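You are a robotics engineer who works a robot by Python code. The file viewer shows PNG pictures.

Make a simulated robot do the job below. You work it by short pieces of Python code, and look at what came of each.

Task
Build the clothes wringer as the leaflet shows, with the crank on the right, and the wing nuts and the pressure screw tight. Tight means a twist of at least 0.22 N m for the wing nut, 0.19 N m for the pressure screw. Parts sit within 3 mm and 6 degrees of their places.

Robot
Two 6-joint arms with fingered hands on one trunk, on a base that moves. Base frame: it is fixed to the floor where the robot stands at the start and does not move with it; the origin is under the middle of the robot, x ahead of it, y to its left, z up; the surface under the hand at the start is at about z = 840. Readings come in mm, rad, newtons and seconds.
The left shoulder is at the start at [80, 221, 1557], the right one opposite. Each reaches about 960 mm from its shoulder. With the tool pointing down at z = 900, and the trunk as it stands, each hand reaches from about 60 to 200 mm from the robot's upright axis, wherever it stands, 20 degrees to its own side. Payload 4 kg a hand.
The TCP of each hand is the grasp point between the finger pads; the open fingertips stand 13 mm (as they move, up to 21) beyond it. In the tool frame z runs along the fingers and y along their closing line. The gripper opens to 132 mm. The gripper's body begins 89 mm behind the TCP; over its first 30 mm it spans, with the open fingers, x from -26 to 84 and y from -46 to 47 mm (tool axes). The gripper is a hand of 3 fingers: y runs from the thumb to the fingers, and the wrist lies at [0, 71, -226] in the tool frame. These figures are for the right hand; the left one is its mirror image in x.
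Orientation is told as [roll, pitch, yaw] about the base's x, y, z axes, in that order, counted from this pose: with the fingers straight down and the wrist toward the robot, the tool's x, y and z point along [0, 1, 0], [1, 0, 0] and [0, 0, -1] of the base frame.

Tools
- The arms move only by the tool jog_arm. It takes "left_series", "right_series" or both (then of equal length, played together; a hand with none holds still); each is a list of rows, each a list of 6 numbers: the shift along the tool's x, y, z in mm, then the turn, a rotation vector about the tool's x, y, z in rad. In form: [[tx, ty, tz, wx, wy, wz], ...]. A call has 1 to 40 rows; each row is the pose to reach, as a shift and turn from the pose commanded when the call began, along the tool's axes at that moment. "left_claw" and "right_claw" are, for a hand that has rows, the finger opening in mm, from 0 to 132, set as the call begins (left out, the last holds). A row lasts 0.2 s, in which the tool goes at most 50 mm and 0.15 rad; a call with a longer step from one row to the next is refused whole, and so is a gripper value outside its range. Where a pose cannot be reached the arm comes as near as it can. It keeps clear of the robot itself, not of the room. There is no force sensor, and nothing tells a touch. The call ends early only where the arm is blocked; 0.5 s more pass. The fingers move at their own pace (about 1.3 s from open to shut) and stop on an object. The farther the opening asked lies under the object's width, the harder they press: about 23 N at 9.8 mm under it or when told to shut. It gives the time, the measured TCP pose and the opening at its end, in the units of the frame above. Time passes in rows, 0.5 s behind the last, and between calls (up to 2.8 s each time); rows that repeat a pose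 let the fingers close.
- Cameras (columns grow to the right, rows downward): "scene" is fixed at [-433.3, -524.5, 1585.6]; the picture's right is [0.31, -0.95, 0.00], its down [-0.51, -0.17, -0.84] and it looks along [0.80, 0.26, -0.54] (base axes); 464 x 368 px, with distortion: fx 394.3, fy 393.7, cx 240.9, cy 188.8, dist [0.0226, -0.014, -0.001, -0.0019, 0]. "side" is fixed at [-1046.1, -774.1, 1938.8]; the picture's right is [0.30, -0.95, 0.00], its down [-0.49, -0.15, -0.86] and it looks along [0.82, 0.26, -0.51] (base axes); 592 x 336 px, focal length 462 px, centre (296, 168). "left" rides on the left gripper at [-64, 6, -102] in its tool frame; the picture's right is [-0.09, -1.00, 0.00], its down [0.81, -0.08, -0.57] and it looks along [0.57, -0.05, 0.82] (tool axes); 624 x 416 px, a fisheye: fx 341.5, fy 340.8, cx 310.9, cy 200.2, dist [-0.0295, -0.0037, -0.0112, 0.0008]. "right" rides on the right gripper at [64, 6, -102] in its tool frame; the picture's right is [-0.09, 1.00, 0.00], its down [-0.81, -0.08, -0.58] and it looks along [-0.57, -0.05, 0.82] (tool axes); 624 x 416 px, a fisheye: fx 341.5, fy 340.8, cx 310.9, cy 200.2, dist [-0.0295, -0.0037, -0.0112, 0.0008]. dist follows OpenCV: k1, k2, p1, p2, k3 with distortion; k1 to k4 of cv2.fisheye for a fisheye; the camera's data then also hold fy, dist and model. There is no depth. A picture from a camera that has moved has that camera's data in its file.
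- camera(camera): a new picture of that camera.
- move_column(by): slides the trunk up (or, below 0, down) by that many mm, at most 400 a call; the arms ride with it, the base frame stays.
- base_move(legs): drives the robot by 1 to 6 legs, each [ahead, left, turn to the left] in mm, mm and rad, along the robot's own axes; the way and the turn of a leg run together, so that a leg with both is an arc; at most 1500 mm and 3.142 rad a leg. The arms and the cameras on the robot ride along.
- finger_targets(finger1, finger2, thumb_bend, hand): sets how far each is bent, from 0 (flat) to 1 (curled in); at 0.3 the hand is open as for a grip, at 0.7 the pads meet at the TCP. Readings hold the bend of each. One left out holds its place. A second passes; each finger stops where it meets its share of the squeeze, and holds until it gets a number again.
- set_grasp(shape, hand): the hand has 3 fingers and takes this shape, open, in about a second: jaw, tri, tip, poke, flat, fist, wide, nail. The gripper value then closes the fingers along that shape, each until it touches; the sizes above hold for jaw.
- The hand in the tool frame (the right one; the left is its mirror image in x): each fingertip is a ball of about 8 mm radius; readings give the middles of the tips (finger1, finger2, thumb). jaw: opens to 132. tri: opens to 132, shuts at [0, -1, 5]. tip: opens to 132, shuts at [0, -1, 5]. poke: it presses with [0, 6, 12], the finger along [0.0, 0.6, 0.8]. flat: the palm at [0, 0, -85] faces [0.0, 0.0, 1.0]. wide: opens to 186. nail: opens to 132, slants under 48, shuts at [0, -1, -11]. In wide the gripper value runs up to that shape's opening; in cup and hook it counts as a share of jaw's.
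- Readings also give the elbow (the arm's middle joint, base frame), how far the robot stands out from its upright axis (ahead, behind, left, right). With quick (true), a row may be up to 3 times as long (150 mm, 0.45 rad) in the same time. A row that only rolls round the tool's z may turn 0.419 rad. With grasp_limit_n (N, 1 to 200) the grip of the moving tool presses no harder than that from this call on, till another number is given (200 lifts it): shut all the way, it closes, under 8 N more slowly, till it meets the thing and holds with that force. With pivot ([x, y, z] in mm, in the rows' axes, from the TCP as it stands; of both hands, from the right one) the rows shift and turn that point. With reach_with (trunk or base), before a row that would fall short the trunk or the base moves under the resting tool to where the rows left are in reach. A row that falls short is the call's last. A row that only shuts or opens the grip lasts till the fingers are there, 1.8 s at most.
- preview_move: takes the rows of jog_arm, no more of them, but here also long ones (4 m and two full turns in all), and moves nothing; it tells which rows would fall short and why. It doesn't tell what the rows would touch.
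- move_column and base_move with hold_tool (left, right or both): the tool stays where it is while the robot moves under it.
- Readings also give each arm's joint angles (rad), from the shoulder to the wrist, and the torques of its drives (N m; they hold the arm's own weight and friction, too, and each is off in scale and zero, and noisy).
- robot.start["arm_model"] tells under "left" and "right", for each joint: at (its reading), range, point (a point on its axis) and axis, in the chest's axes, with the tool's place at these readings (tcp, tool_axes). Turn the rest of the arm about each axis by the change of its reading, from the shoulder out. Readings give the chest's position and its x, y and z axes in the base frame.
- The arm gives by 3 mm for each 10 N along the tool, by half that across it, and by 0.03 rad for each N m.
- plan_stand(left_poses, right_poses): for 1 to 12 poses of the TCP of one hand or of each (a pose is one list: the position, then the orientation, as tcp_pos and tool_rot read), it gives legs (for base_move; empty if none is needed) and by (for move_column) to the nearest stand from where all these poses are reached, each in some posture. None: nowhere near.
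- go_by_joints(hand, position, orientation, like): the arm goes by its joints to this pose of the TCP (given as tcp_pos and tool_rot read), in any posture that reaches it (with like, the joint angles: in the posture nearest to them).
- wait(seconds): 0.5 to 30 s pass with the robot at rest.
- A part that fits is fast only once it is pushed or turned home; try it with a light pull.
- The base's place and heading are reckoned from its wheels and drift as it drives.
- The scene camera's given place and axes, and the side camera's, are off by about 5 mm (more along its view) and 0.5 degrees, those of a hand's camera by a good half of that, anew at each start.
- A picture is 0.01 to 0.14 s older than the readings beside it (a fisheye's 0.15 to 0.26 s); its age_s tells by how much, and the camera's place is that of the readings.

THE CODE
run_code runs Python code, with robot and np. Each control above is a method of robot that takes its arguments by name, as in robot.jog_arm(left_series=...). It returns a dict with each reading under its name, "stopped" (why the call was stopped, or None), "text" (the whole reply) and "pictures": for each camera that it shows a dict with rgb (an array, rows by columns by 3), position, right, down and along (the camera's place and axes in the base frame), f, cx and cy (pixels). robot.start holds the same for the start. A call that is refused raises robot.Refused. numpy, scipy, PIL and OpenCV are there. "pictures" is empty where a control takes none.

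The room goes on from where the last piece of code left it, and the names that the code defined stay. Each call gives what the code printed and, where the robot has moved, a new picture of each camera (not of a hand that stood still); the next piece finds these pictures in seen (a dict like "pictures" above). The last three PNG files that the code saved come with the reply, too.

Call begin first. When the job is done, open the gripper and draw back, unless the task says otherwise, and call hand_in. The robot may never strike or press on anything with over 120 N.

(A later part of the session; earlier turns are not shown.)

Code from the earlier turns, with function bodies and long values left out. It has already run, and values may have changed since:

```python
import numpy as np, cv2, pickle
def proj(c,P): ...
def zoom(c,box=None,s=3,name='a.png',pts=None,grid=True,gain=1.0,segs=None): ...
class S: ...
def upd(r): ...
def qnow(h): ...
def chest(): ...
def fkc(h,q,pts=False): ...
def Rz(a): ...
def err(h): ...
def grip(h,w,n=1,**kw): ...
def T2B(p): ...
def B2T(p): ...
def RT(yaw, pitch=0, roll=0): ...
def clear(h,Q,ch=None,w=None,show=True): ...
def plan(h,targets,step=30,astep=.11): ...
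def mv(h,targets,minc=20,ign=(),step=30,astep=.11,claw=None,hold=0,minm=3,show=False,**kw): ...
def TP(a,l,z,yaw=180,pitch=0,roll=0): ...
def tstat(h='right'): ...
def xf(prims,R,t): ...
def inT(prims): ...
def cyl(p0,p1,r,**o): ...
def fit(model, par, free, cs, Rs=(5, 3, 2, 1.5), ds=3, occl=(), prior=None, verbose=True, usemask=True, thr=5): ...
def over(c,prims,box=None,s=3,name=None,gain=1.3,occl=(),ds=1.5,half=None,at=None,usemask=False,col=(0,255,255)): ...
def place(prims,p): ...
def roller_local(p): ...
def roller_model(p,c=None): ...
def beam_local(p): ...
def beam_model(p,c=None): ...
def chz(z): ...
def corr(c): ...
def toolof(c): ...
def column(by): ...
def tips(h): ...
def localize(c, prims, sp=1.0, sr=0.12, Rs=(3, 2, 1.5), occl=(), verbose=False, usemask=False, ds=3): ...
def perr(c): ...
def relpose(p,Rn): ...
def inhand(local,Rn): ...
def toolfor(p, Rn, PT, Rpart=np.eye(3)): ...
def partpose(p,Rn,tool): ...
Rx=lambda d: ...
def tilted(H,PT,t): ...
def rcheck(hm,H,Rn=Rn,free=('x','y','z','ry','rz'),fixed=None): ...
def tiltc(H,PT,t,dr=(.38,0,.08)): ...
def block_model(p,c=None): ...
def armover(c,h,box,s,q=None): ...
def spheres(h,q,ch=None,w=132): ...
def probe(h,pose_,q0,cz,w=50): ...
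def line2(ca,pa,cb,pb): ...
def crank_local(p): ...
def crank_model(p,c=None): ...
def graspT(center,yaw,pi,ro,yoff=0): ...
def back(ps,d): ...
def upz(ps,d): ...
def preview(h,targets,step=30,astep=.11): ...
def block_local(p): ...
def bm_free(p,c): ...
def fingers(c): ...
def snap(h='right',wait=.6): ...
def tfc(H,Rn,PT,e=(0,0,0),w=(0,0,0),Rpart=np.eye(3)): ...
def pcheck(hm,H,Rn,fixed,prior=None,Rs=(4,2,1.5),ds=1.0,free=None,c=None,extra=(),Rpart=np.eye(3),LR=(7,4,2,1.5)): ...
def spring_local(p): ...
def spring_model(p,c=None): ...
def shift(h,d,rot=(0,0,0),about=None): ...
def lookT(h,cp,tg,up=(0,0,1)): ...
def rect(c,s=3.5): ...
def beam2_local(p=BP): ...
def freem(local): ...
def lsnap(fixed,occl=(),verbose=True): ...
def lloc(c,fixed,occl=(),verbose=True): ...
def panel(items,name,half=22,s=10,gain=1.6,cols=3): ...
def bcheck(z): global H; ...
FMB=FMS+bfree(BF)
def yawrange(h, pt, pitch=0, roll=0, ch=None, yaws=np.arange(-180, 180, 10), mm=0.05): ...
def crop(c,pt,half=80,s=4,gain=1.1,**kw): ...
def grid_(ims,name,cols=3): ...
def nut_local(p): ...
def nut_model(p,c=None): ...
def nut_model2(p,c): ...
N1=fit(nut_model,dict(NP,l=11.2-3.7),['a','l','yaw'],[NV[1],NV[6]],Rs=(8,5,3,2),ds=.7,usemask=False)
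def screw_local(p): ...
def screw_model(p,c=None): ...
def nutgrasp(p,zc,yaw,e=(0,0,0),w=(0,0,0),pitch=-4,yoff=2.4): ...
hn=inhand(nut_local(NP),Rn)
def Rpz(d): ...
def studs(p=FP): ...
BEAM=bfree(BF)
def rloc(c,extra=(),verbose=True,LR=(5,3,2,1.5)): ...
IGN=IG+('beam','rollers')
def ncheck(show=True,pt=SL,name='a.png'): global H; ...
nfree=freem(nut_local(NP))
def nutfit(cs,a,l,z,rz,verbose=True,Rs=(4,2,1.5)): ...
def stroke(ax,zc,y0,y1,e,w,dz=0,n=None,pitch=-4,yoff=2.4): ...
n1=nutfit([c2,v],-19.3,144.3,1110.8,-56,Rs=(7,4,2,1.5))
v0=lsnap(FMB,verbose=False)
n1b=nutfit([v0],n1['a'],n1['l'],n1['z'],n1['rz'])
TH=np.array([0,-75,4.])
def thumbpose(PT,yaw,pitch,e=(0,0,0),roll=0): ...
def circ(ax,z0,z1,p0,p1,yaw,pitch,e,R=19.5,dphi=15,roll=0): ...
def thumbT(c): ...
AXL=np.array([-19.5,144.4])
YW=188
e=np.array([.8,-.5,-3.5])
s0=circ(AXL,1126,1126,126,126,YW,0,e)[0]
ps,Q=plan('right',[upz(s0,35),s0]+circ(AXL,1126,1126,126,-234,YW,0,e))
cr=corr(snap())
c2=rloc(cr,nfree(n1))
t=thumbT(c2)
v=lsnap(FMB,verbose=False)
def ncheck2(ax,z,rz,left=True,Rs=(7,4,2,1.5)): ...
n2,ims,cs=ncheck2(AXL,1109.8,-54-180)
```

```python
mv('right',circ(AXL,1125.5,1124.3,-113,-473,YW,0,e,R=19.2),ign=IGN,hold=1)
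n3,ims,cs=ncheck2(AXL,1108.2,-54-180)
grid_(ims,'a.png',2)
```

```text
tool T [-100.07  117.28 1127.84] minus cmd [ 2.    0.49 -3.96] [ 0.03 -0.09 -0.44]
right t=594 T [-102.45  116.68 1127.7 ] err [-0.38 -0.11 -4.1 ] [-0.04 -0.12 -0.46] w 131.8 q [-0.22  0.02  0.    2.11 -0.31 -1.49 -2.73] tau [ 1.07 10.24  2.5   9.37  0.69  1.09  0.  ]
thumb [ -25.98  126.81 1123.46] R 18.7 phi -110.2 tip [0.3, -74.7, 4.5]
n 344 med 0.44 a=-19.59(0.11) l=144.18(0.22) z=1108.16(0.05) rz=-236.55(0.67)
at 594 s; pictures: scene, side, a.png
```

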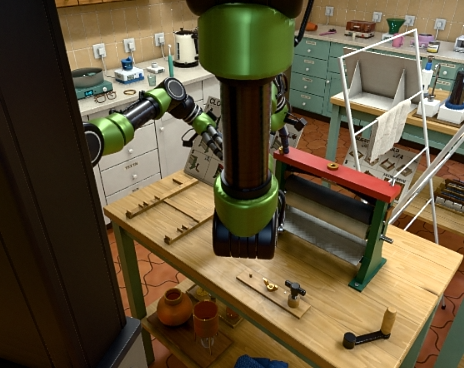

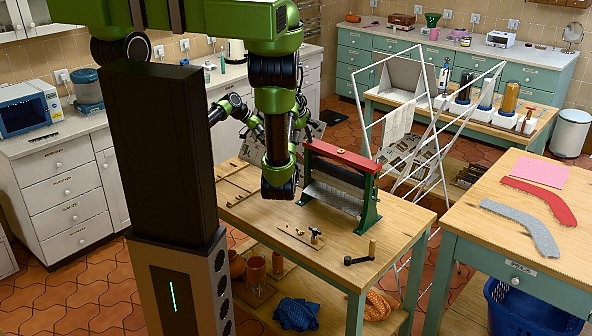

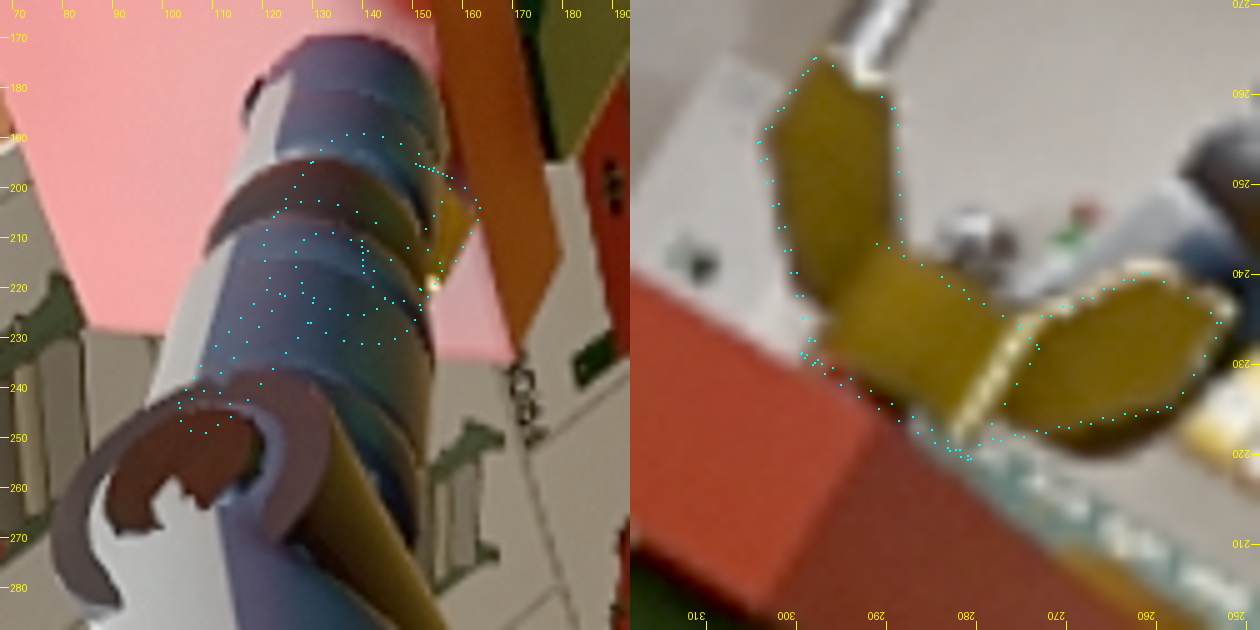

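```python
def force(h,tau0,pt_tool,W=(.35,2,9,1.2,.2,.25,.1)):
    # force the hand exerts at a tool point (table axes), from drive torques
    q=qnow(h); c,C_=chest(); p,R,P,AX=fkc(h,q,True); pt=p+R@pt_tool
    J=np.cross(AX,pt-P)/1000; d=np.array(S.r[h+'_joint torques'])-tau0; W=np.array(W)
    F=np.linalg.lstsq(np.r_[J/W[:,None],np.eye(3)/30],np.r_[d/W,0,0,0],rcond=None)[0]
    return (C_@F)@Rz(S.TH)
tau0=np.array([1.8,10.3,2.3,9.4,.1,.8,-.05])
def report(phi):
    F=force('right',tau0,TH); t=np.array([np.sin(np.radians(phi)),-np.cos(np.radians(phi))]); er=err('right')[0]@Rz(S.TH)-e
    print('phi',phi,'F',F,'Ft %.1f'%(F[:2]@t),'lag %.1f'%(-er[:2]@t),'tip',S.r['right_fingertips'][2],np.array(S.r['right_joint torques'])); return F[:2]@t
phi=-473; report(phi)
mv('right',circ(AXL,1124.3,1123.5,phi,phi-160,YW,0,e,R=19.2),ign=IGN,hold=1); phi-=160; report(phi)
for k in range(22):
    mv('right',circ(AXL,1123.3,1123.3,phi,phi-20,YW,0,e,R=19.2,dphi=10)[1:],ign=IGN); phi-=20
    if report(phi)>7: break
rz=(phi-30.5)-90
n4,ims,cs=ncheck2(AXL,1106.5,rz)
grid_(ims,'a.png',2)
```

```text
phi -473 F [ 0.84  2.16 -1.39] Ft 0.1 lag -1.1 tip [-0.5, -74.2, 3.7] [ 1.17 10.47  2.3   9.31  0.68  1.08 -0.03]
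phi -633 F [ 3.81 -0.7  -0.76] Ft 3.8 lag 2.0 tip [0.6, -76.1, 4.2] [ 3.26 11.61  2.33  9.7  -0.38  1.32 -0.2 ]
phi -653 F [ 2.51 -1.39  0.91] Ft 2.9 lag 1.3 tip [-0.3, -75.4, 4.1] [ 3.1  12.26  2.34  9.75 -0.54  1.2  -0.22]
phi -673 F [ 3.17 -1.64 -0.51] Ft 3.4 lag 1.4 tip [-0.3, -75.4, 4.1] [ 3.43 12.08  2.35  9.22 -0.57  1.09 -0.22]
phi -693 F [ 2.52 -2.56 -0.9 ] Ft 3.4 lag 2.3 tip [-0.1, -76.3, 4.4] [ 3.79 10.89  2.37  9.49 -0.6   0.8  -0.25]
phi -713 F [ 0.49 -3.48 -0.14] Ft 3.5 lag 2.0 tip [-0.1, -76.3, 4.4] [ 3.59 10.03  2.07  9.32 -0.66  0.42 -0.3 ]
phi -733 F [-1.67 -3.31 -0.3 ] Ft 3.6 lag 3.4 tip [-0.1, -76.3, 4.4] [ 2.94  9.24  2.25  8.94 -0.43 -0.02 -0.18]
phi -753 F [-2.43 -2.74 -0.19] Ft 3.6 lag 1.1 tip [0.5, -75.0, 3.0] [ 2.55  9.22  2.39  9.09 -0.2  -0.08 -0.14]
phi -773 F [-4.09 -1.45  0.18] Ft 4.1 lag 1.5 tip [-0.1, -75.4, 4.3] [ 1.45  8.38  2.39  8.95  0.16 -0.18 -0.01]
phi -793 F [-4.33 -0.49  0.67] Ft 4.3 lag 0.1 tip [-0.1, -75.4, 4.3] [ 1.04  8.56  2.42  9.46  0.47 -0.01 -0.05]
phi -813 F [-3.46  0.24  0.53] Ft 3.5 lag -0.1 tip [-0.1, -75.4, 4.3] [0.91 8.65 2.51 9.54 0.53 0.24 0.  ]
phi -833 F [-2.81  1.07  0.13] Ft 3.0 lag 0.1 tip [0.3, -73.3, 4.9] [ 0.78  9.78  2.48  9.53  0.75  0.42 -0.03]
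phi -853 F [-1.85  1.78 -0.07] Ft 2.6 lag -0.6 tip [0.7, -76.1, 4.3] [0.66 9.08 2.35 9.68 0.77 0.7  0.04]
phi -873 F [-1.32  2.21  0.49] Ft 2.6 lag -0.6 tip [0.0, -75.4, 4.4] [ 0.46 10.47  2.34  9.37  0.66  0.91  0.11]
phi -893 F [ 1.24  4.55 -2.71] Ft 4.4 lag -0.2 tip [0.0, -75.4, 4.4] [ 0.4  10.72  2.47  9.3   1.31  1.35  0.05]
phi -913 F [ 1.82  3.59 -0.88] Ft 3.9 lag -0.4 tip [0.0, -74.0, 5.0] [ 0.77 11.1   2.54  9.53  0.79  1.6  -0.02]
phi -933 F [2.28 2.26 0.09] Ft 3.1 lag -0.7 tip [-0.5, -75.0, 4.1] [ 1.36 11.76  2.25  9.47  0.29  1.61 -0.06]
phi -953 F [ 5.43  1.65 -2.24] Ft 5.3 lag -0.3 tip [-0.5, -75.0, 4.1] [ 2.66 11.85  2.15  9.38  0.    1.76 -0.06]
phi -973 F [ 3.87  0.61 -0.53] Ft 3.9 lag 0.3 tip [0.0, -75.1, 4.6] [ 2.63 12.57  2.25  9.51 -0.15  1.55 -0.16]
phi -993 F [ 3.54 -0.39 -0.1 ] Ft 3.6 lag 0.8 tip [-0.2, -76.0, 3.7] [ 2.96 12.12  2.36  9.59 -0.37  1.41 -0.2 ]
phi -1013 F [ 2.74 -1.58  0.02] Ft 3.1 lag 1.9 tip [0.4, -76.0, 3.9] [ 3.29 11.4   2.3   9.61 -0.53  1.11 -0.24]
phi -1033 F [ 3.37 -2.12 -0.75] Ft 3.9 lag 1.0 tip [0.3, -75.0, 4.3] [ 3.83 12.39  2.38  9.49 -0.6   1.01 -0.24]
phi -1053 F [ 0.73 -2.96  0.97] Ft 3.0 lag 1.8 tip [0.1, -75.7, 4.3] [ 3.32 10.79  2.54  9.55 -0.71  0.67 -0.24]
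phi -1073 F [ 0.31 -3.24 -1.14] Ft 3.3 lag 2.5 tip [-1.1, -77.2, 3.9] [ 3.51  9.68  2.45  9.09 -0.5   0.26 -0.24]
tool T [ -73.94  137.03 1126.44] minus cmd [ 1.57  0.23 -4.36] [ 0.05 -0.16 -0.11]
right t=619 T [ -74.6   138.42 1128.  ] err [ 0.92  1.62 -2.8 ] [ 0.02 -0.11 -0.06] w 130.9 q [-0.22  0.09  0.    2.01 -0.31 -1.47 -2.73] tau [ 2.74 11.05  2.49  9.44 -0.43  0.13 -0.23]
thumb [  -0.16  146.75 1122.25] R 19.5 phi 6.9 tip [0.5, -74.4, 4.4]
n 525 med 0.38 a=-19.02(0.03) l=143.82(0.04) z=1107.06(0.05) rz=-1193.16(0.20)
at 620 s; pictures: scene, right, side, a.png
```

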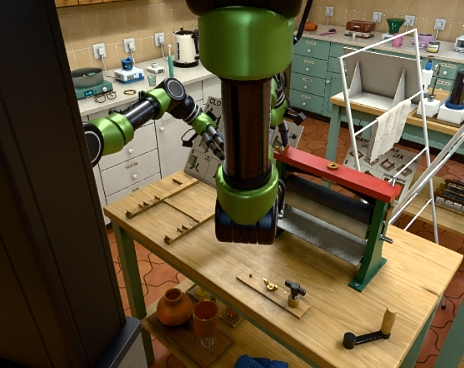

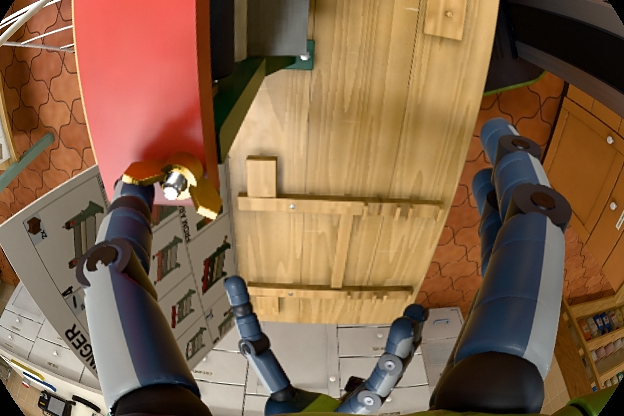

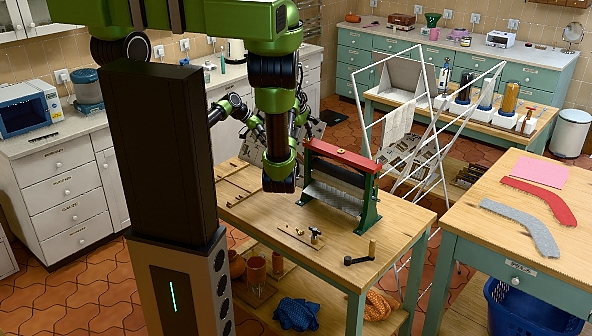

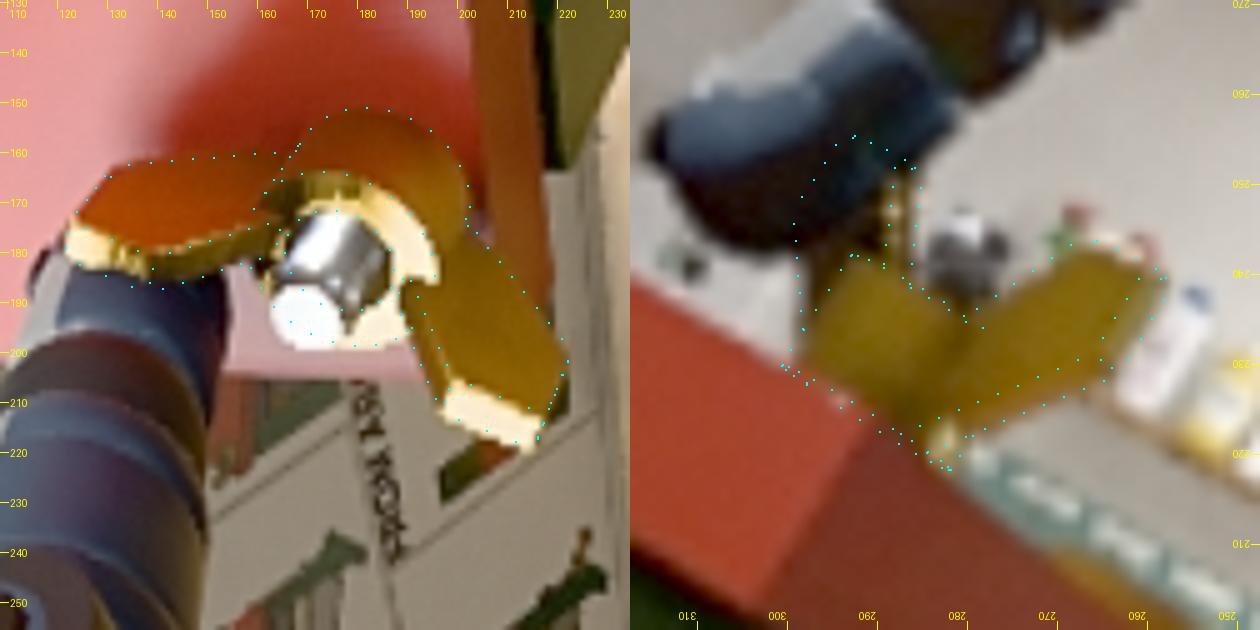

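```python
for k in range(24):
    mv('right',circ(AXL,1123.3,1123.3,phi,phi-15,YW,0,e,R=19.2,dphi=8)[1:],ign=IGN); phi-=15
    if report(phi)>7.5: break
rz=(phi-30.5)-90
n4,ims,cs=ncheck2(AXL,1106.3,rz+8)
grid_(ims,'a.png',2)
```

```text
phi -1088 F [-1.67 -4.04  0.49] Ft 4.2 lag 2.3 tip [0.5, -74.4, 4.4] [ 3.41 10.54  2.61  9.47 -0.51 -0.02 -0.3 ]
phi -1103 F [-1.36 -3.78 -0.93] Ft 4.0 lag 1.8 tip [0.5, -74.4, 4.4] [ 3.38  8.81  2.38  9.18 -0.42 -0.09 -0.26]
phi -1118 F [-1.01 -2.39 -1.8 ] Ft 2.5 lag 1.3 tip [0.1, -75.8, 4.1] [ 2.89  8.65  2.35  9.11 -0.07  0.04 -0.18]
phi -1133 F [-2.43 -1.61 -0.68] Ft 2.9 lag 1.1 tip [-0.2, -74.6, 4.8] [ 2.1   8.44  2.64  9.3   0.11  0.01 -0.06]
phi -1148 F [-3.51 -0.79 -0.28] Ft 3.6 lag 1.3 tip [-0.2, -74.6, 4.8] [ 1.42  8.53  2.42  9.22  0.39 -0.03 -0.06]
phi -1163 F [-2.22 -0.06 -0.98] Ft 2.2 lag -0.3 tip [0.4, -76.6, 4.7] [1.43 8.86 2.45 9.15 0.45 0.21 0.  ]
phi -1178 F [-2.92  0.59 -0.52] Ft 3.0 lag 1.1 tip [0.5, -75.1, 5.0] [ 0.98  8.71  2.27  9.38  0.69  0.25 -0.03]
phi -1193 F [-3.13  1.12  0.67] Ft 3.3 lag 0.7 tip [0.0, -75.3, 3.6] [0.54 8.66 2.44 9.55 0.64 0.45 0.06]
phi -1208 F [-2.24  1.76 -0.24] Ft 2.8 lag -1.0 tip [0.0, -75.3, 3.6] [0.42 9.2  2.38 8.99 0.72 0.59 0.06]
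phi -1223 F [-2.28  2.    1.15] Ft 3.0 lag 0.0 tip [0.0, -75.3, 3.6] [ 0.24 10.08  2.25  9.35  0.66  0.81  0.06]
phi -1238 F [ 1.38  2.96 -2.95] Ft 2.2 lag 0.2 tip [0.2, -75.0, 5.2] [1.   9.28 2.33 8.95 0.85 1.1  0.08]
phi -1253 F [-0.83  4.1  -0.05] Ft 4.2 lag 0.7 tip [-0.3, -74.9, 4.7] [-0.26 10.95  2.16  9.09  1.05  1.23  0.14]
phi -1268 F [ 1.76  3.55 -1.54] Ft 3.8 lag 1.4 tip [-0.2, -73.4, 5.2] [ 0.86 11.33  2.27  9.42  0.89  1.48 -0.03]
phi -1283 F [ 2.89  2.84 -0.67] Ft 3.7 lag -1.2 tip [0.2, -74.8, 4.9] [ 1.31 11.27  2.32  9.48  0.41  1.71 -0.02]
phi -1298 F [2.52 1.73 0.03] Ft 2.9 lag 0.8 tip [-0.3, -75.3, 3.7] [ 1.74 11.69  2.32  9.76  0.21  1.57 -0.11]
phi -1313 F [3.37 2.44 0.01] Ft 4.2 lag 1.6 tip [0.2, -73.8, 4.2] [ 1.52 12.23  2.37  9.31  0.11  1.79  0.04]
phi -1328 F [4.46 1.89 0.57] Ft 4.8 lag 2.2 tip [0.2, -73.8, 4.2] [ 2.06 13.38  2.3   9.53 -0.14  2.   -0.08]
phi -1343 F [6.51 0.82 0.91] Ft 6.6 lag 0.8 tip [0.0, -75.5, 3.2] [ 3.05 13.82  2.49  9.71 -0.67  2.29 -0.18]
phi -1358 F [ 9.36 -0.52 -1.38] Ft 9.3 lag 2.3 tip [0.2, -74.0, 4.7] [ 4.57 13.24  2.3   9.53 -1.08  2.32 -0.25]
tool T [ -92.91  153.59 1127.42] minus cmd [-1.01  0.11 -3.38] [-0.13  0.05  0.04]
right t=638 T [ -92.83  155.38 1126.1 ] err [-0.93  1.9  -4.7 ] [ 0.  0. -0.] w 130.3 q [-0.28  0.09  0.    2.02 -0.34 -1.49 -2.68] tau [ 4.09 13.23  2.39  9.77 -1.31  2.28 -0.17]
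thumb [ -19.04  164.01 1123.44] R 19.6 phi 88.7 tip [0.0, -74.6, 3.9]
n 485 med 0.43 a=-18.87(0.03) l=144.26(0.04) z=1105.54(0.05) rz=-1476.90(0.12)
at 639 s; pictures: scene, right, side, a.png
```

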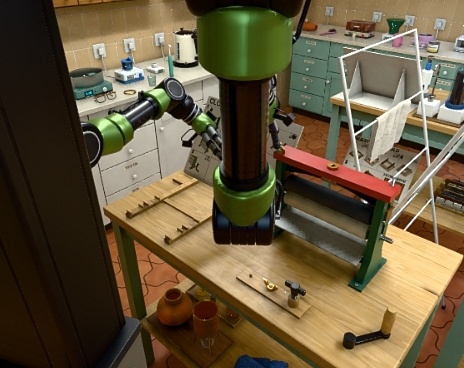

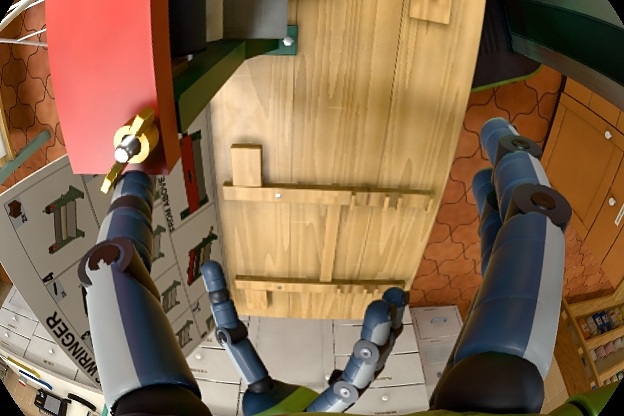

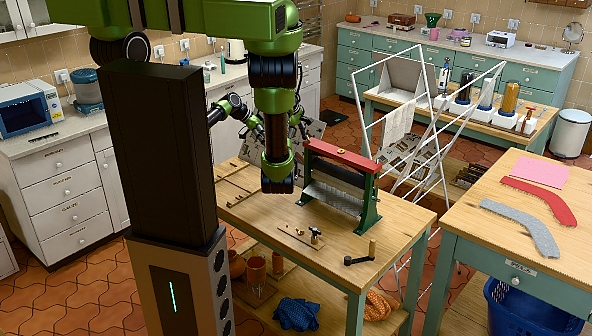

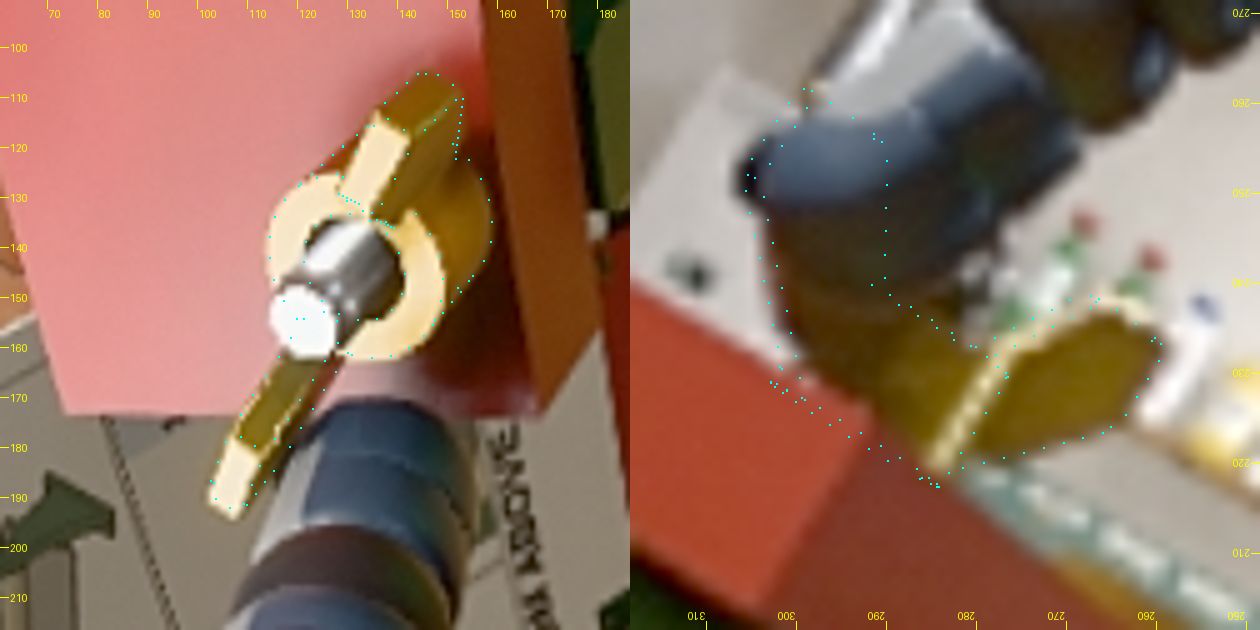

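```python
for k in range(14):
    mv('right',circ(AXL,1123.3,1123.3,phi,phi-10,YW,0,e,R=19.2,dphi=5)[1:],ign=IGN); phi-=10
    Ft=report(phi)
    if Ft>20.5 or abs(S.r['right_fingertips'][2][1]+75)>7: break
rz=(phi-30.5)-90
n5,ims,cs=ncheck2(AXL,1105.5,rz+12,Rs=(10,7,4,2,1.5))
grid_(ims,'a.png',2)
```

```text
phi -1368 F [ 9.22 -1.65 -0.21] Ft 9.3 lag 5.0 tip [0.1, -76.4, 3.8] [ 5.   13.95  2.53  9.73 -1.41  2.28 -0.3 ]
phi -1378 F [10.01 -3.43 -0.68] Ft 10.4 lag 4.2 tip [0.4, -75.4, 4.2] [ 5.93 12.67  2.24  9.43 -1.91  2.15 -0.4 ]
phi -1388 F [11.36 -4.6   0.04] Ft 11.8 lag 5.1 tip [-0.5, -73.6, 3.8] [ 6.69 13.34  2.46  9.31 -2.45  2.36 -0.5 ]
phi -1398 F [ 9.16 -7.3   1.71] Ft 11.6 lag 5.3 tip [0.4, -74.5, 4.7] [ 7.25 13.53  2.41  9.28 -2.93  1.78 -0.59]
phi -1408 F [ 9.55 -9.44  3.06] Ft 13.1 lag 6.4 tip [-0.5, -75.2, 4.7] [ 8.33 13.82  2.27  9.85 -3.57  1.73 -0.63]
phi -1418 F [  9.38 -11.74   2.98] Ft 14.4 lag 7.3 tip [-0.5, -75.2, 4.7] [ 9.32 11.95  2.55 10.01 -4.06  1.42 -0.73]
phi -1428 F [  8.4  -14.56   4.83] Ft 16.0 lag 7.4 tip [0.6, -76.7, 4.4] [ 9.97 11.14  2.32  9.56 -4.94  1.16 -0.83]
phi -1438 F [  7.27 -18.25   6.05] Ft 18.5 lag 10.1 tip [-0.5, -74.6, 4.2] [11.57 11.46  2.18 10.34 -5.56  0.61 -1.  ]
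phi -1448 F [  6.05 -22.05   7.11] Ft 21.0 lag 9.7 tip [0.1, -76.2, 3.9] [12.79 10.62  2.54 10.13 -6.43  0.05 -1.16]
tool T [ -77.47  141.1  1127.33] minus cmd [-1.91  9.31 -3.47] [0.26 0.24 2.34]
right t=647 T [ -79.92  141.67 1127.7 ] err [-4.37  9.88 -3.1 ] [0.31 0.22 2.46] w 132.2 q [-0.21  0.09  0.    2.02 -0.27 -1.46 -2.77] tau [12.3  10.32  2.51 10.01 -6.53 -0.08 -1.1 ]
thumb [  -2.51  154.7  1123.17] R 19.9 phi 31.2 tip [0.1, -76.2, 3.9]
n 342 med 0.59 a=-18.66(0.04) l=145.48(0.06) z=1104.76(0.09) rz=-1551.03(0.28)
at 648 s; pictures: scene, right, side, a.png
```

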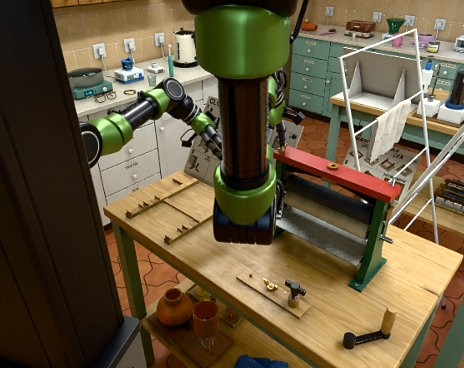

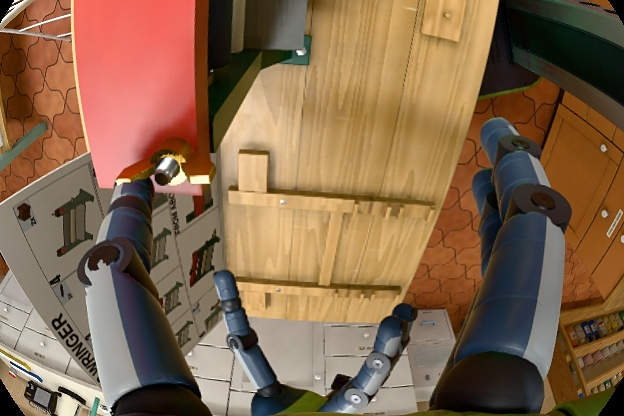

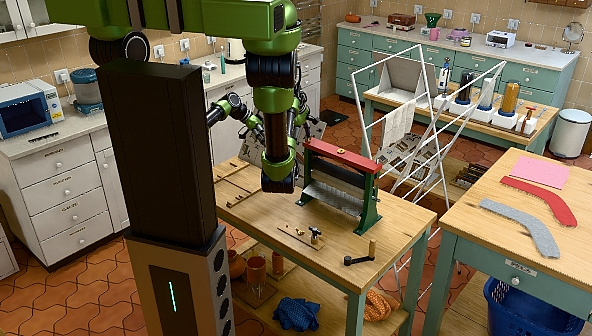

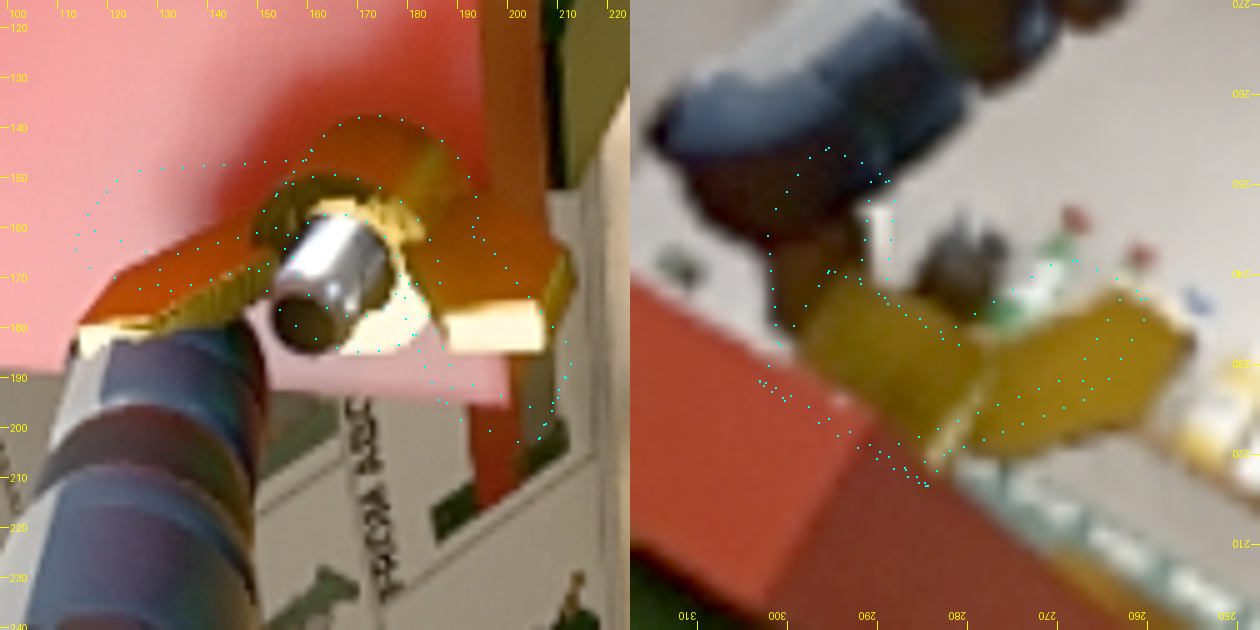

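```python
mv('right',circ(AXL,1123.3,1123.3,phi,phi+95,YW,0,e,R=19.4,dphi=10)[1:],ign=IGN); report(phi+95)
mv('right',[shift('right',[0,0,35])],ign=IGN,step=10)
n5,ims,cs=ncheck2(AXL,1105.5,-1529,Rs=(7,4,2,1.5))
grid_(ims,'a.png',2)
```

```text
phi -1353 F [-1.16 -0.21  1.11] Ft -1.2 lag 0.2 tip [0.1, -76.2, 3.9] [ 1.54 10.6   2.34  9.57  0.1   0.69 -0.04]
tool T [ -91.7   153.38 1161.3 ] minus cmd [ 1.86 -0.46 -4.5 ] [-0.05 -0.15 -0.31]
right t=652 T [ -93.93  153.15 1160.2 ] err [-0.38 -0.68 -5.6 ] [ 0.07 -0.11 -0.34] w 132.2 q [-0.28  0.13  0.    2.08 -0.35 -1.58 -2.71] tau [ 1.83 11.93  2.42  9.18  0.14  0.84 -0.11]
thumb [ -16.16  163.47 1157.59] R 19.4 phi 80.1 tip [0.1, -76.2, 3.9]
n 577 med 0.36 a=-19.16(0.03) l=144.02(0.03) z=1105.84(0.05) rz=-1523.00(0.10)
at 653 s; pictures: scene, right, side, a.png
```

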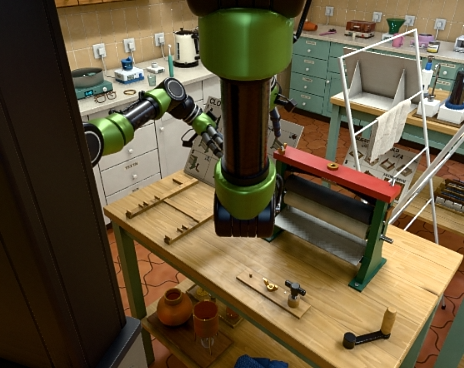

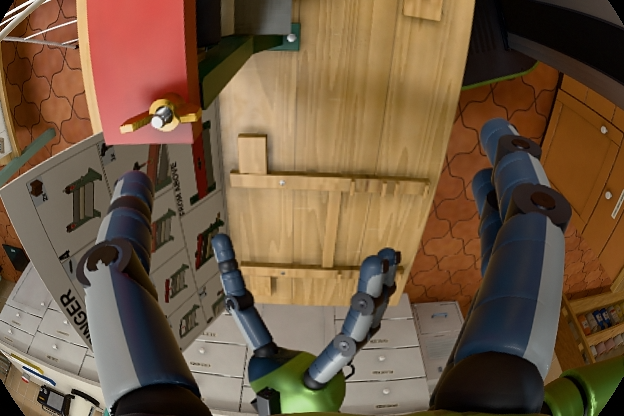

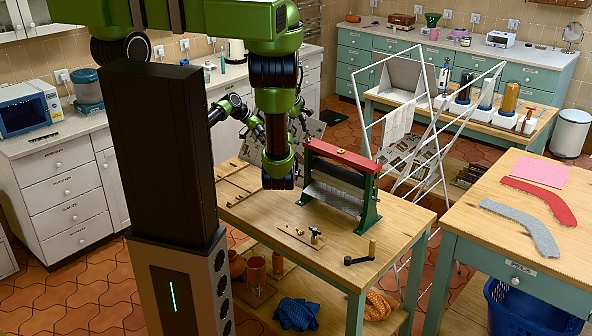

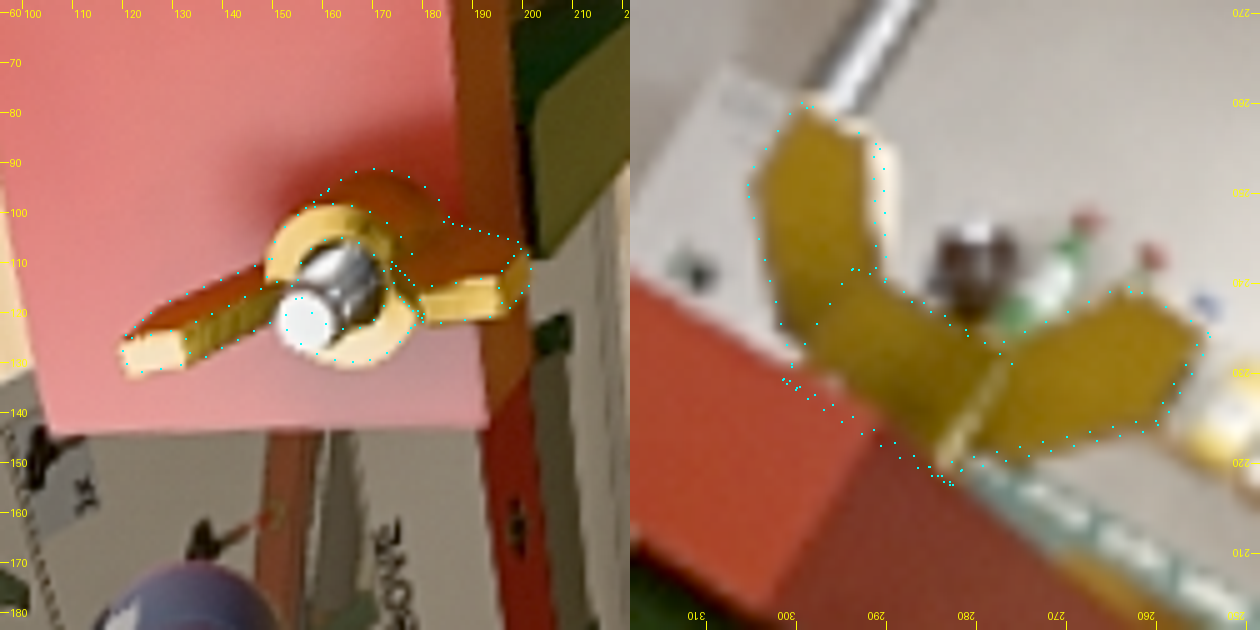

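```python
NL=dict(a=-19.2,l=144.1,z=1105.8,rx=0,ry=0,rz=-83)
S.obs['nutL']=([-42,122,1106],[2,167,1129])
mv('right',[TP(-90,145,1175,185),TP(-40,0,1175,172,-4),TP(20,-145,1165,157,-4)],claw=40,ign=('nutL',),minm=2,show=True)
def stud_local(p): return [cyl([0,0,1106.2],[0,0,p['zt']-p['ch']],p['r'],rims=()),cyl([0,0,p['zt']-.5],[0,0,p['zt']],p['rt'],rims=(1,),sil=False)]
def stud_model(p,c=None): return inT(xf(stud_local(p),np.eye(3),np.array([p['a'],p['l'],0])))
SV=[]
for t in (None,TP(20,-145,1150,157,-4),TP(20,-145,1150,110,-4)):
    if t: mv('right',[t],ign=IGN,minm=0)
    c=rloc(corr(snap())); perr(c); SV.append(c)
ST=dict(a=20.1,l=-144.9,zt=1126.4,ch=1,r=3.9,rt=3.1)
ST=fit(stud_model,ST,['a','l','zt','r','rt'],SV,Rs=(5,3,2,1.5),ds=.7,usemask=False,prior=dict(zt=.5))
grid_([over(c,stud_model(ST)+BEAM,at=T2B([20,-145,1120]),half=45,s=7,ds=1,gain=1) for c in SV],'a.png',3)
```

```text
{'table': 305, 'parts': 320, 'postL': 34, 'postR': 35, 'tray': 229, 'rollers': 79, 'rack': 178, 'screw': 256, 'nuts': 297, 'crank': 274, 'table2': 377, 'beam': 50, 'nutL': 32, 'leaf': 196, 'other': 80, 'lim': 14}
n 250 med 0.17 x=1.33(0.10) y=-0.72(0.08) z=-0.35(0.13) rx=-0.01(0.03) ry=-0.03(0.03) rz=0.05(0.02)
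tool T [  19.54 -144.66 1160.65] minus cmd [-0.46  0.34 -4.35] [-0.08 -0.04 -0.1 ]
n 236 med 0.18 x=1.35(0.09) y=-0.31(0.07) z=0.74(0.12) rx=0.01(0.03) ry=-0.02(0.03) rz=0.05(0.02)
tool T [  19.05 -144.38 1145.85] minus cmd [-0.95  0.62 -4.15] [ 0.01 -0.09 -0.14]
n 241 med 0.27 x=0.92(0.09) y=-1.09(0.08) z=-1.66(0.12) rx=-0.08(0.03) ry=-0.01(0.03) rz=-0.01(0.02)
tool T [  20.22 -145.31 1146.47] minus cmd [ 0.22 -0.31 -3.53] [ 0.14 -0.01 -0.01]
n 234 med 0.26 a=21.03(0.04) l=-145.66(0.04) zt=1125.72(0.13) r=3.77(0.02) rt=2.95(0.03)
at 661 s; pictures: scene, right, side, a.png
```

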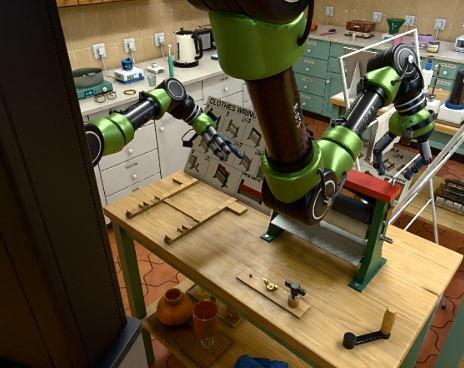

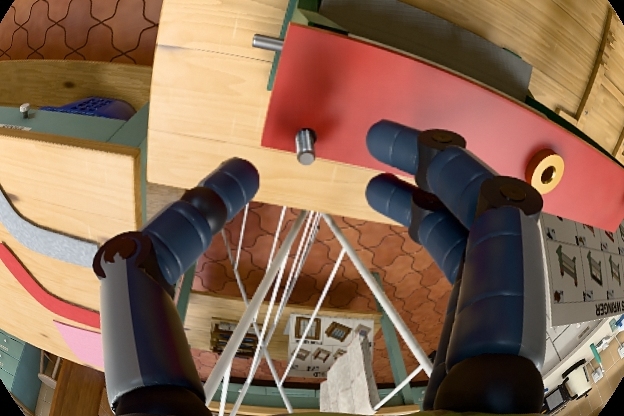

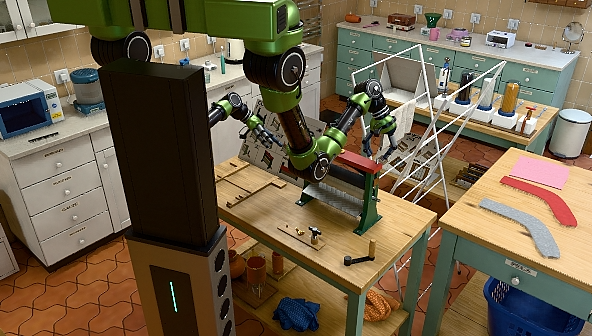

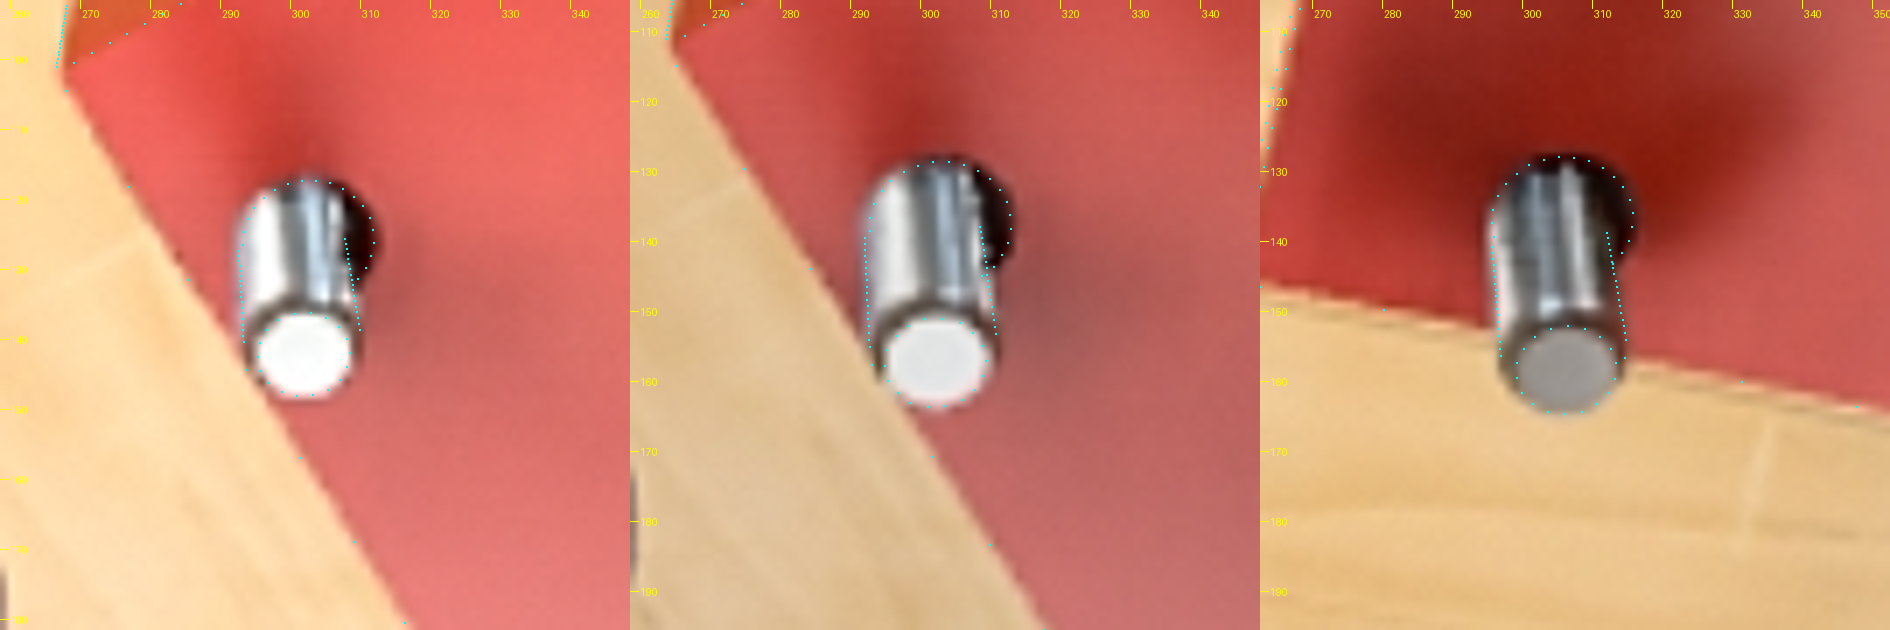

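```python
AXR=np.array([ST['a'],ST['l']])
mv('right',[TP(20,-145,1165,140,-4),TP(-60,-60,1175,160,-4),TP(-130,10,1130,170,-4),TP(-190,15,1000,172,-4),TP(-223,10,930,180,-4)],minm=0,ign=IGN,claw=34,show=True)
e=np.array([.6,.9,-3.0]); w=np.array([-.15,0.1,-.1])
g=nutgrasp([N1['a'],N1['l']],855.5,180,e,w)
mv('right',[upz(g,20)],ign=('nuts',),step=15,minc=15); mv('right',[upz(g,4)],ign=('nuts','table'),step=5,minc=15)
c=corr(snap()); perr(c); tstat(); print(S.r['right_fingertips'])
n=fit(nut_model,N1,['a','l','z','yaw'],[c],Rs=(6,4,2,1.5),ds=.7,usemask=False,occl=fingers(c),prior=dict(z=.25))
pt,Rt=toolof(c); d=Rt.T@(T2B([n['a'],n['l'],n['z']+8.8])-pt); print('nut in tool',d)
over(c,nut_model(n),s=4,at=T2B([n['a'],n['l'],858]),half=130,gain=1.2,ds=.7,name='a.png')
```

```text
{'table': 76, 'parts': 251, 'postL': 129, 'postR': 15, 'tray': 84, 'rollers': 60, 'rack': 207, 'screw': 29, 'nuts': 47, 'crank': 200, 'table2': 397, 'beam': 32, 'nutL': 113, 'leaf': 278, 'other': 167, 'lim': 21}
tool T [-223.54    7.19  861.54] minus cmd [-0.91 -1.68 -5.08] [-0.17  0.13 -0.19]
right t=670 T [-223.2     8.67  863.9 ] err [-0.57 -0.2  -2.72] [-0.21  0.17 -0.23] w 33.4 q [-0.13 -0.39  0.    1.7  -0.43 -0.8  -2.38] tau [ 1.86  1.23  2.49  9.48  0.14  0.59 -0.09]
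[[12.5, 24.9, 5.8], [-11.6, 25.5, 4.6], [0.3, -26.3, 3.4]]
n 377 med 0.32 a=-226.19(0.02) l=7.74(0.10) z=846.38(0.17) yaw=0.32(0.07)
nut in tool [-0.56  2.2   6.53]
at 670 s; pictures: scene, right, side, a.png
```

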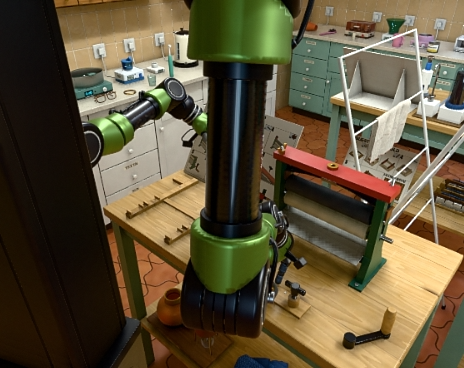

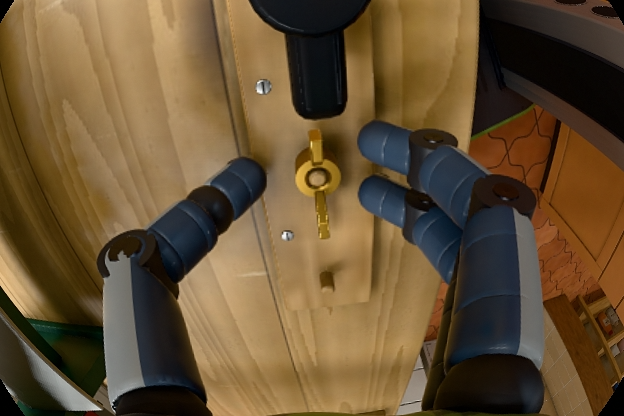

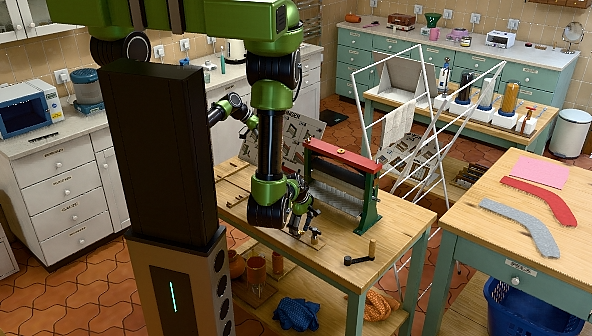

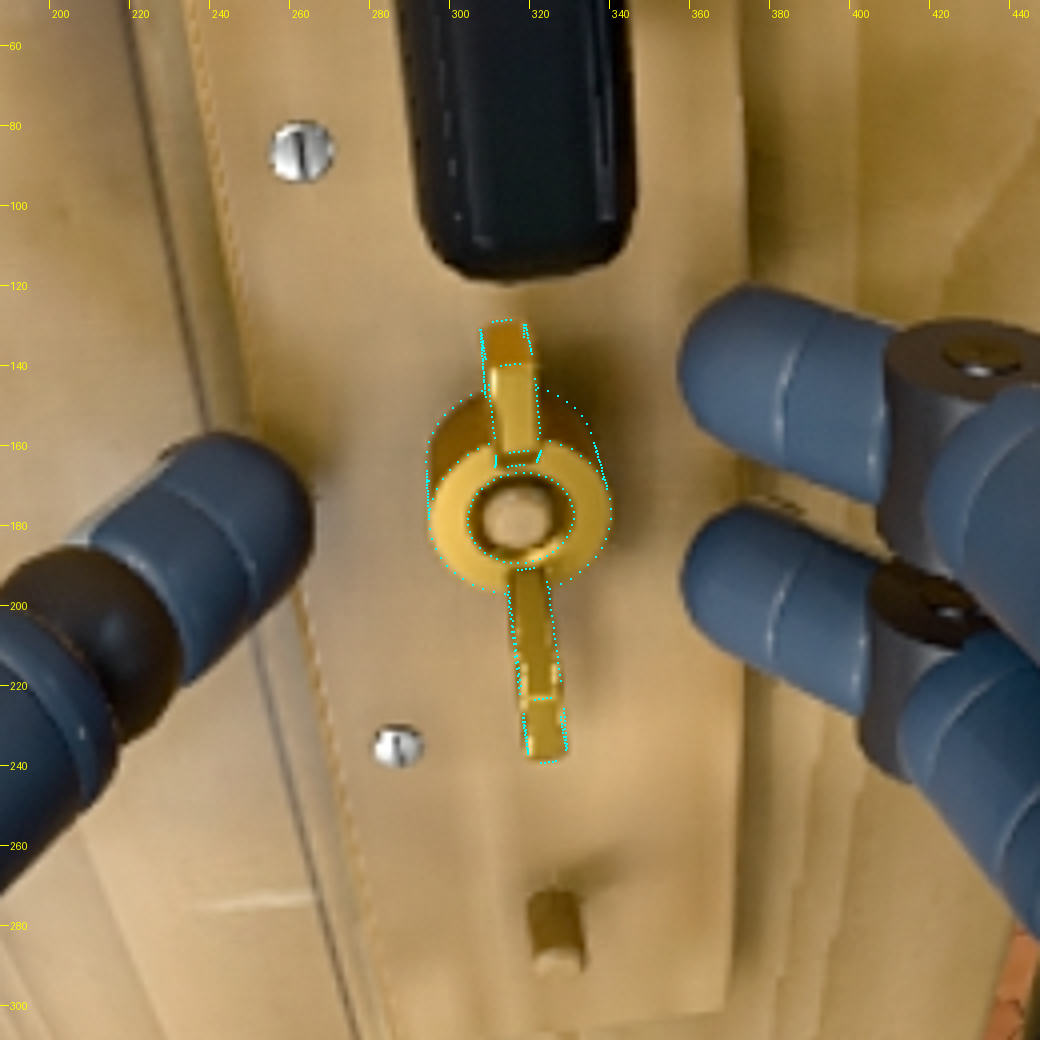

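```python
grip('right',21,2)
mv('right',[shift('right',[0.1,.1,-3.5])],ign=('nuts','table'),step=2,minc=12)
grip('right',0,4,grasp_limit_n=14); print(S.r['right_fingertips'])
mv('right',[shift('right',[0,0,20])],ign=('nuts','table'),step=4,minc=12)
c=corr(snap()); tstat(); print(S.r['right_fingertips'])
def infit(hm_,H,c,prior=dict(z=.3,rx=2,ry=1),Rs=(6,4,2,1.5)):
    # thinner finger occluders, so that more of the part counts
    fg=[(p[0],p[1],p[2],p[3]-2.2,p[4]) for p in fingers(c)]
    return fit(hm_,H,list(H),[c],Rs=Rs,ds=.7,usemask=False,occl=fg,prior=prior)
H=infit(hn,dict(x=.5,y=2.4,z=13.8,rx=4,ry=0,rz=1),c)
over(c,hn(H,c),(230,100,410,260),s=7,gain=1.2,ds=.7,name='a.png')
```

```text
width 20.3 bend [0.64, 0.63, 0.64]
width 11.1 bend [0.68, 0.69, 0.67]
[[11.4, 11.8, 4.8], [-12.8, 10.3, 3.9], [-1.0, -12.8, 1.5]]
right t=676 T [-222.73    9.85  879.4 ] err [-0.2   0.88 -3.72] [-0.21  0.05 -0.12] w 9.7 q [-0.13 -0.41  0.    1.76 -0.42 -0.84 -2.4 ] tau [ 1.95  1.44  2.39  9.52  0.07  0.69 -0.04]
[[12.3, 11.9, 5.1], [-12.8, 10.3, 3.9], [-0.3, -10.6, 3.0]]
n 253 med 0.35 x=1.91(0.17) y=2.55(0.07) z=14.03(0.23) rx=5.02(0.24) ry=-0.64(0.24) rz=3.41(0.07)
at 676 s; pictures: scene, right, side, a.png
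```

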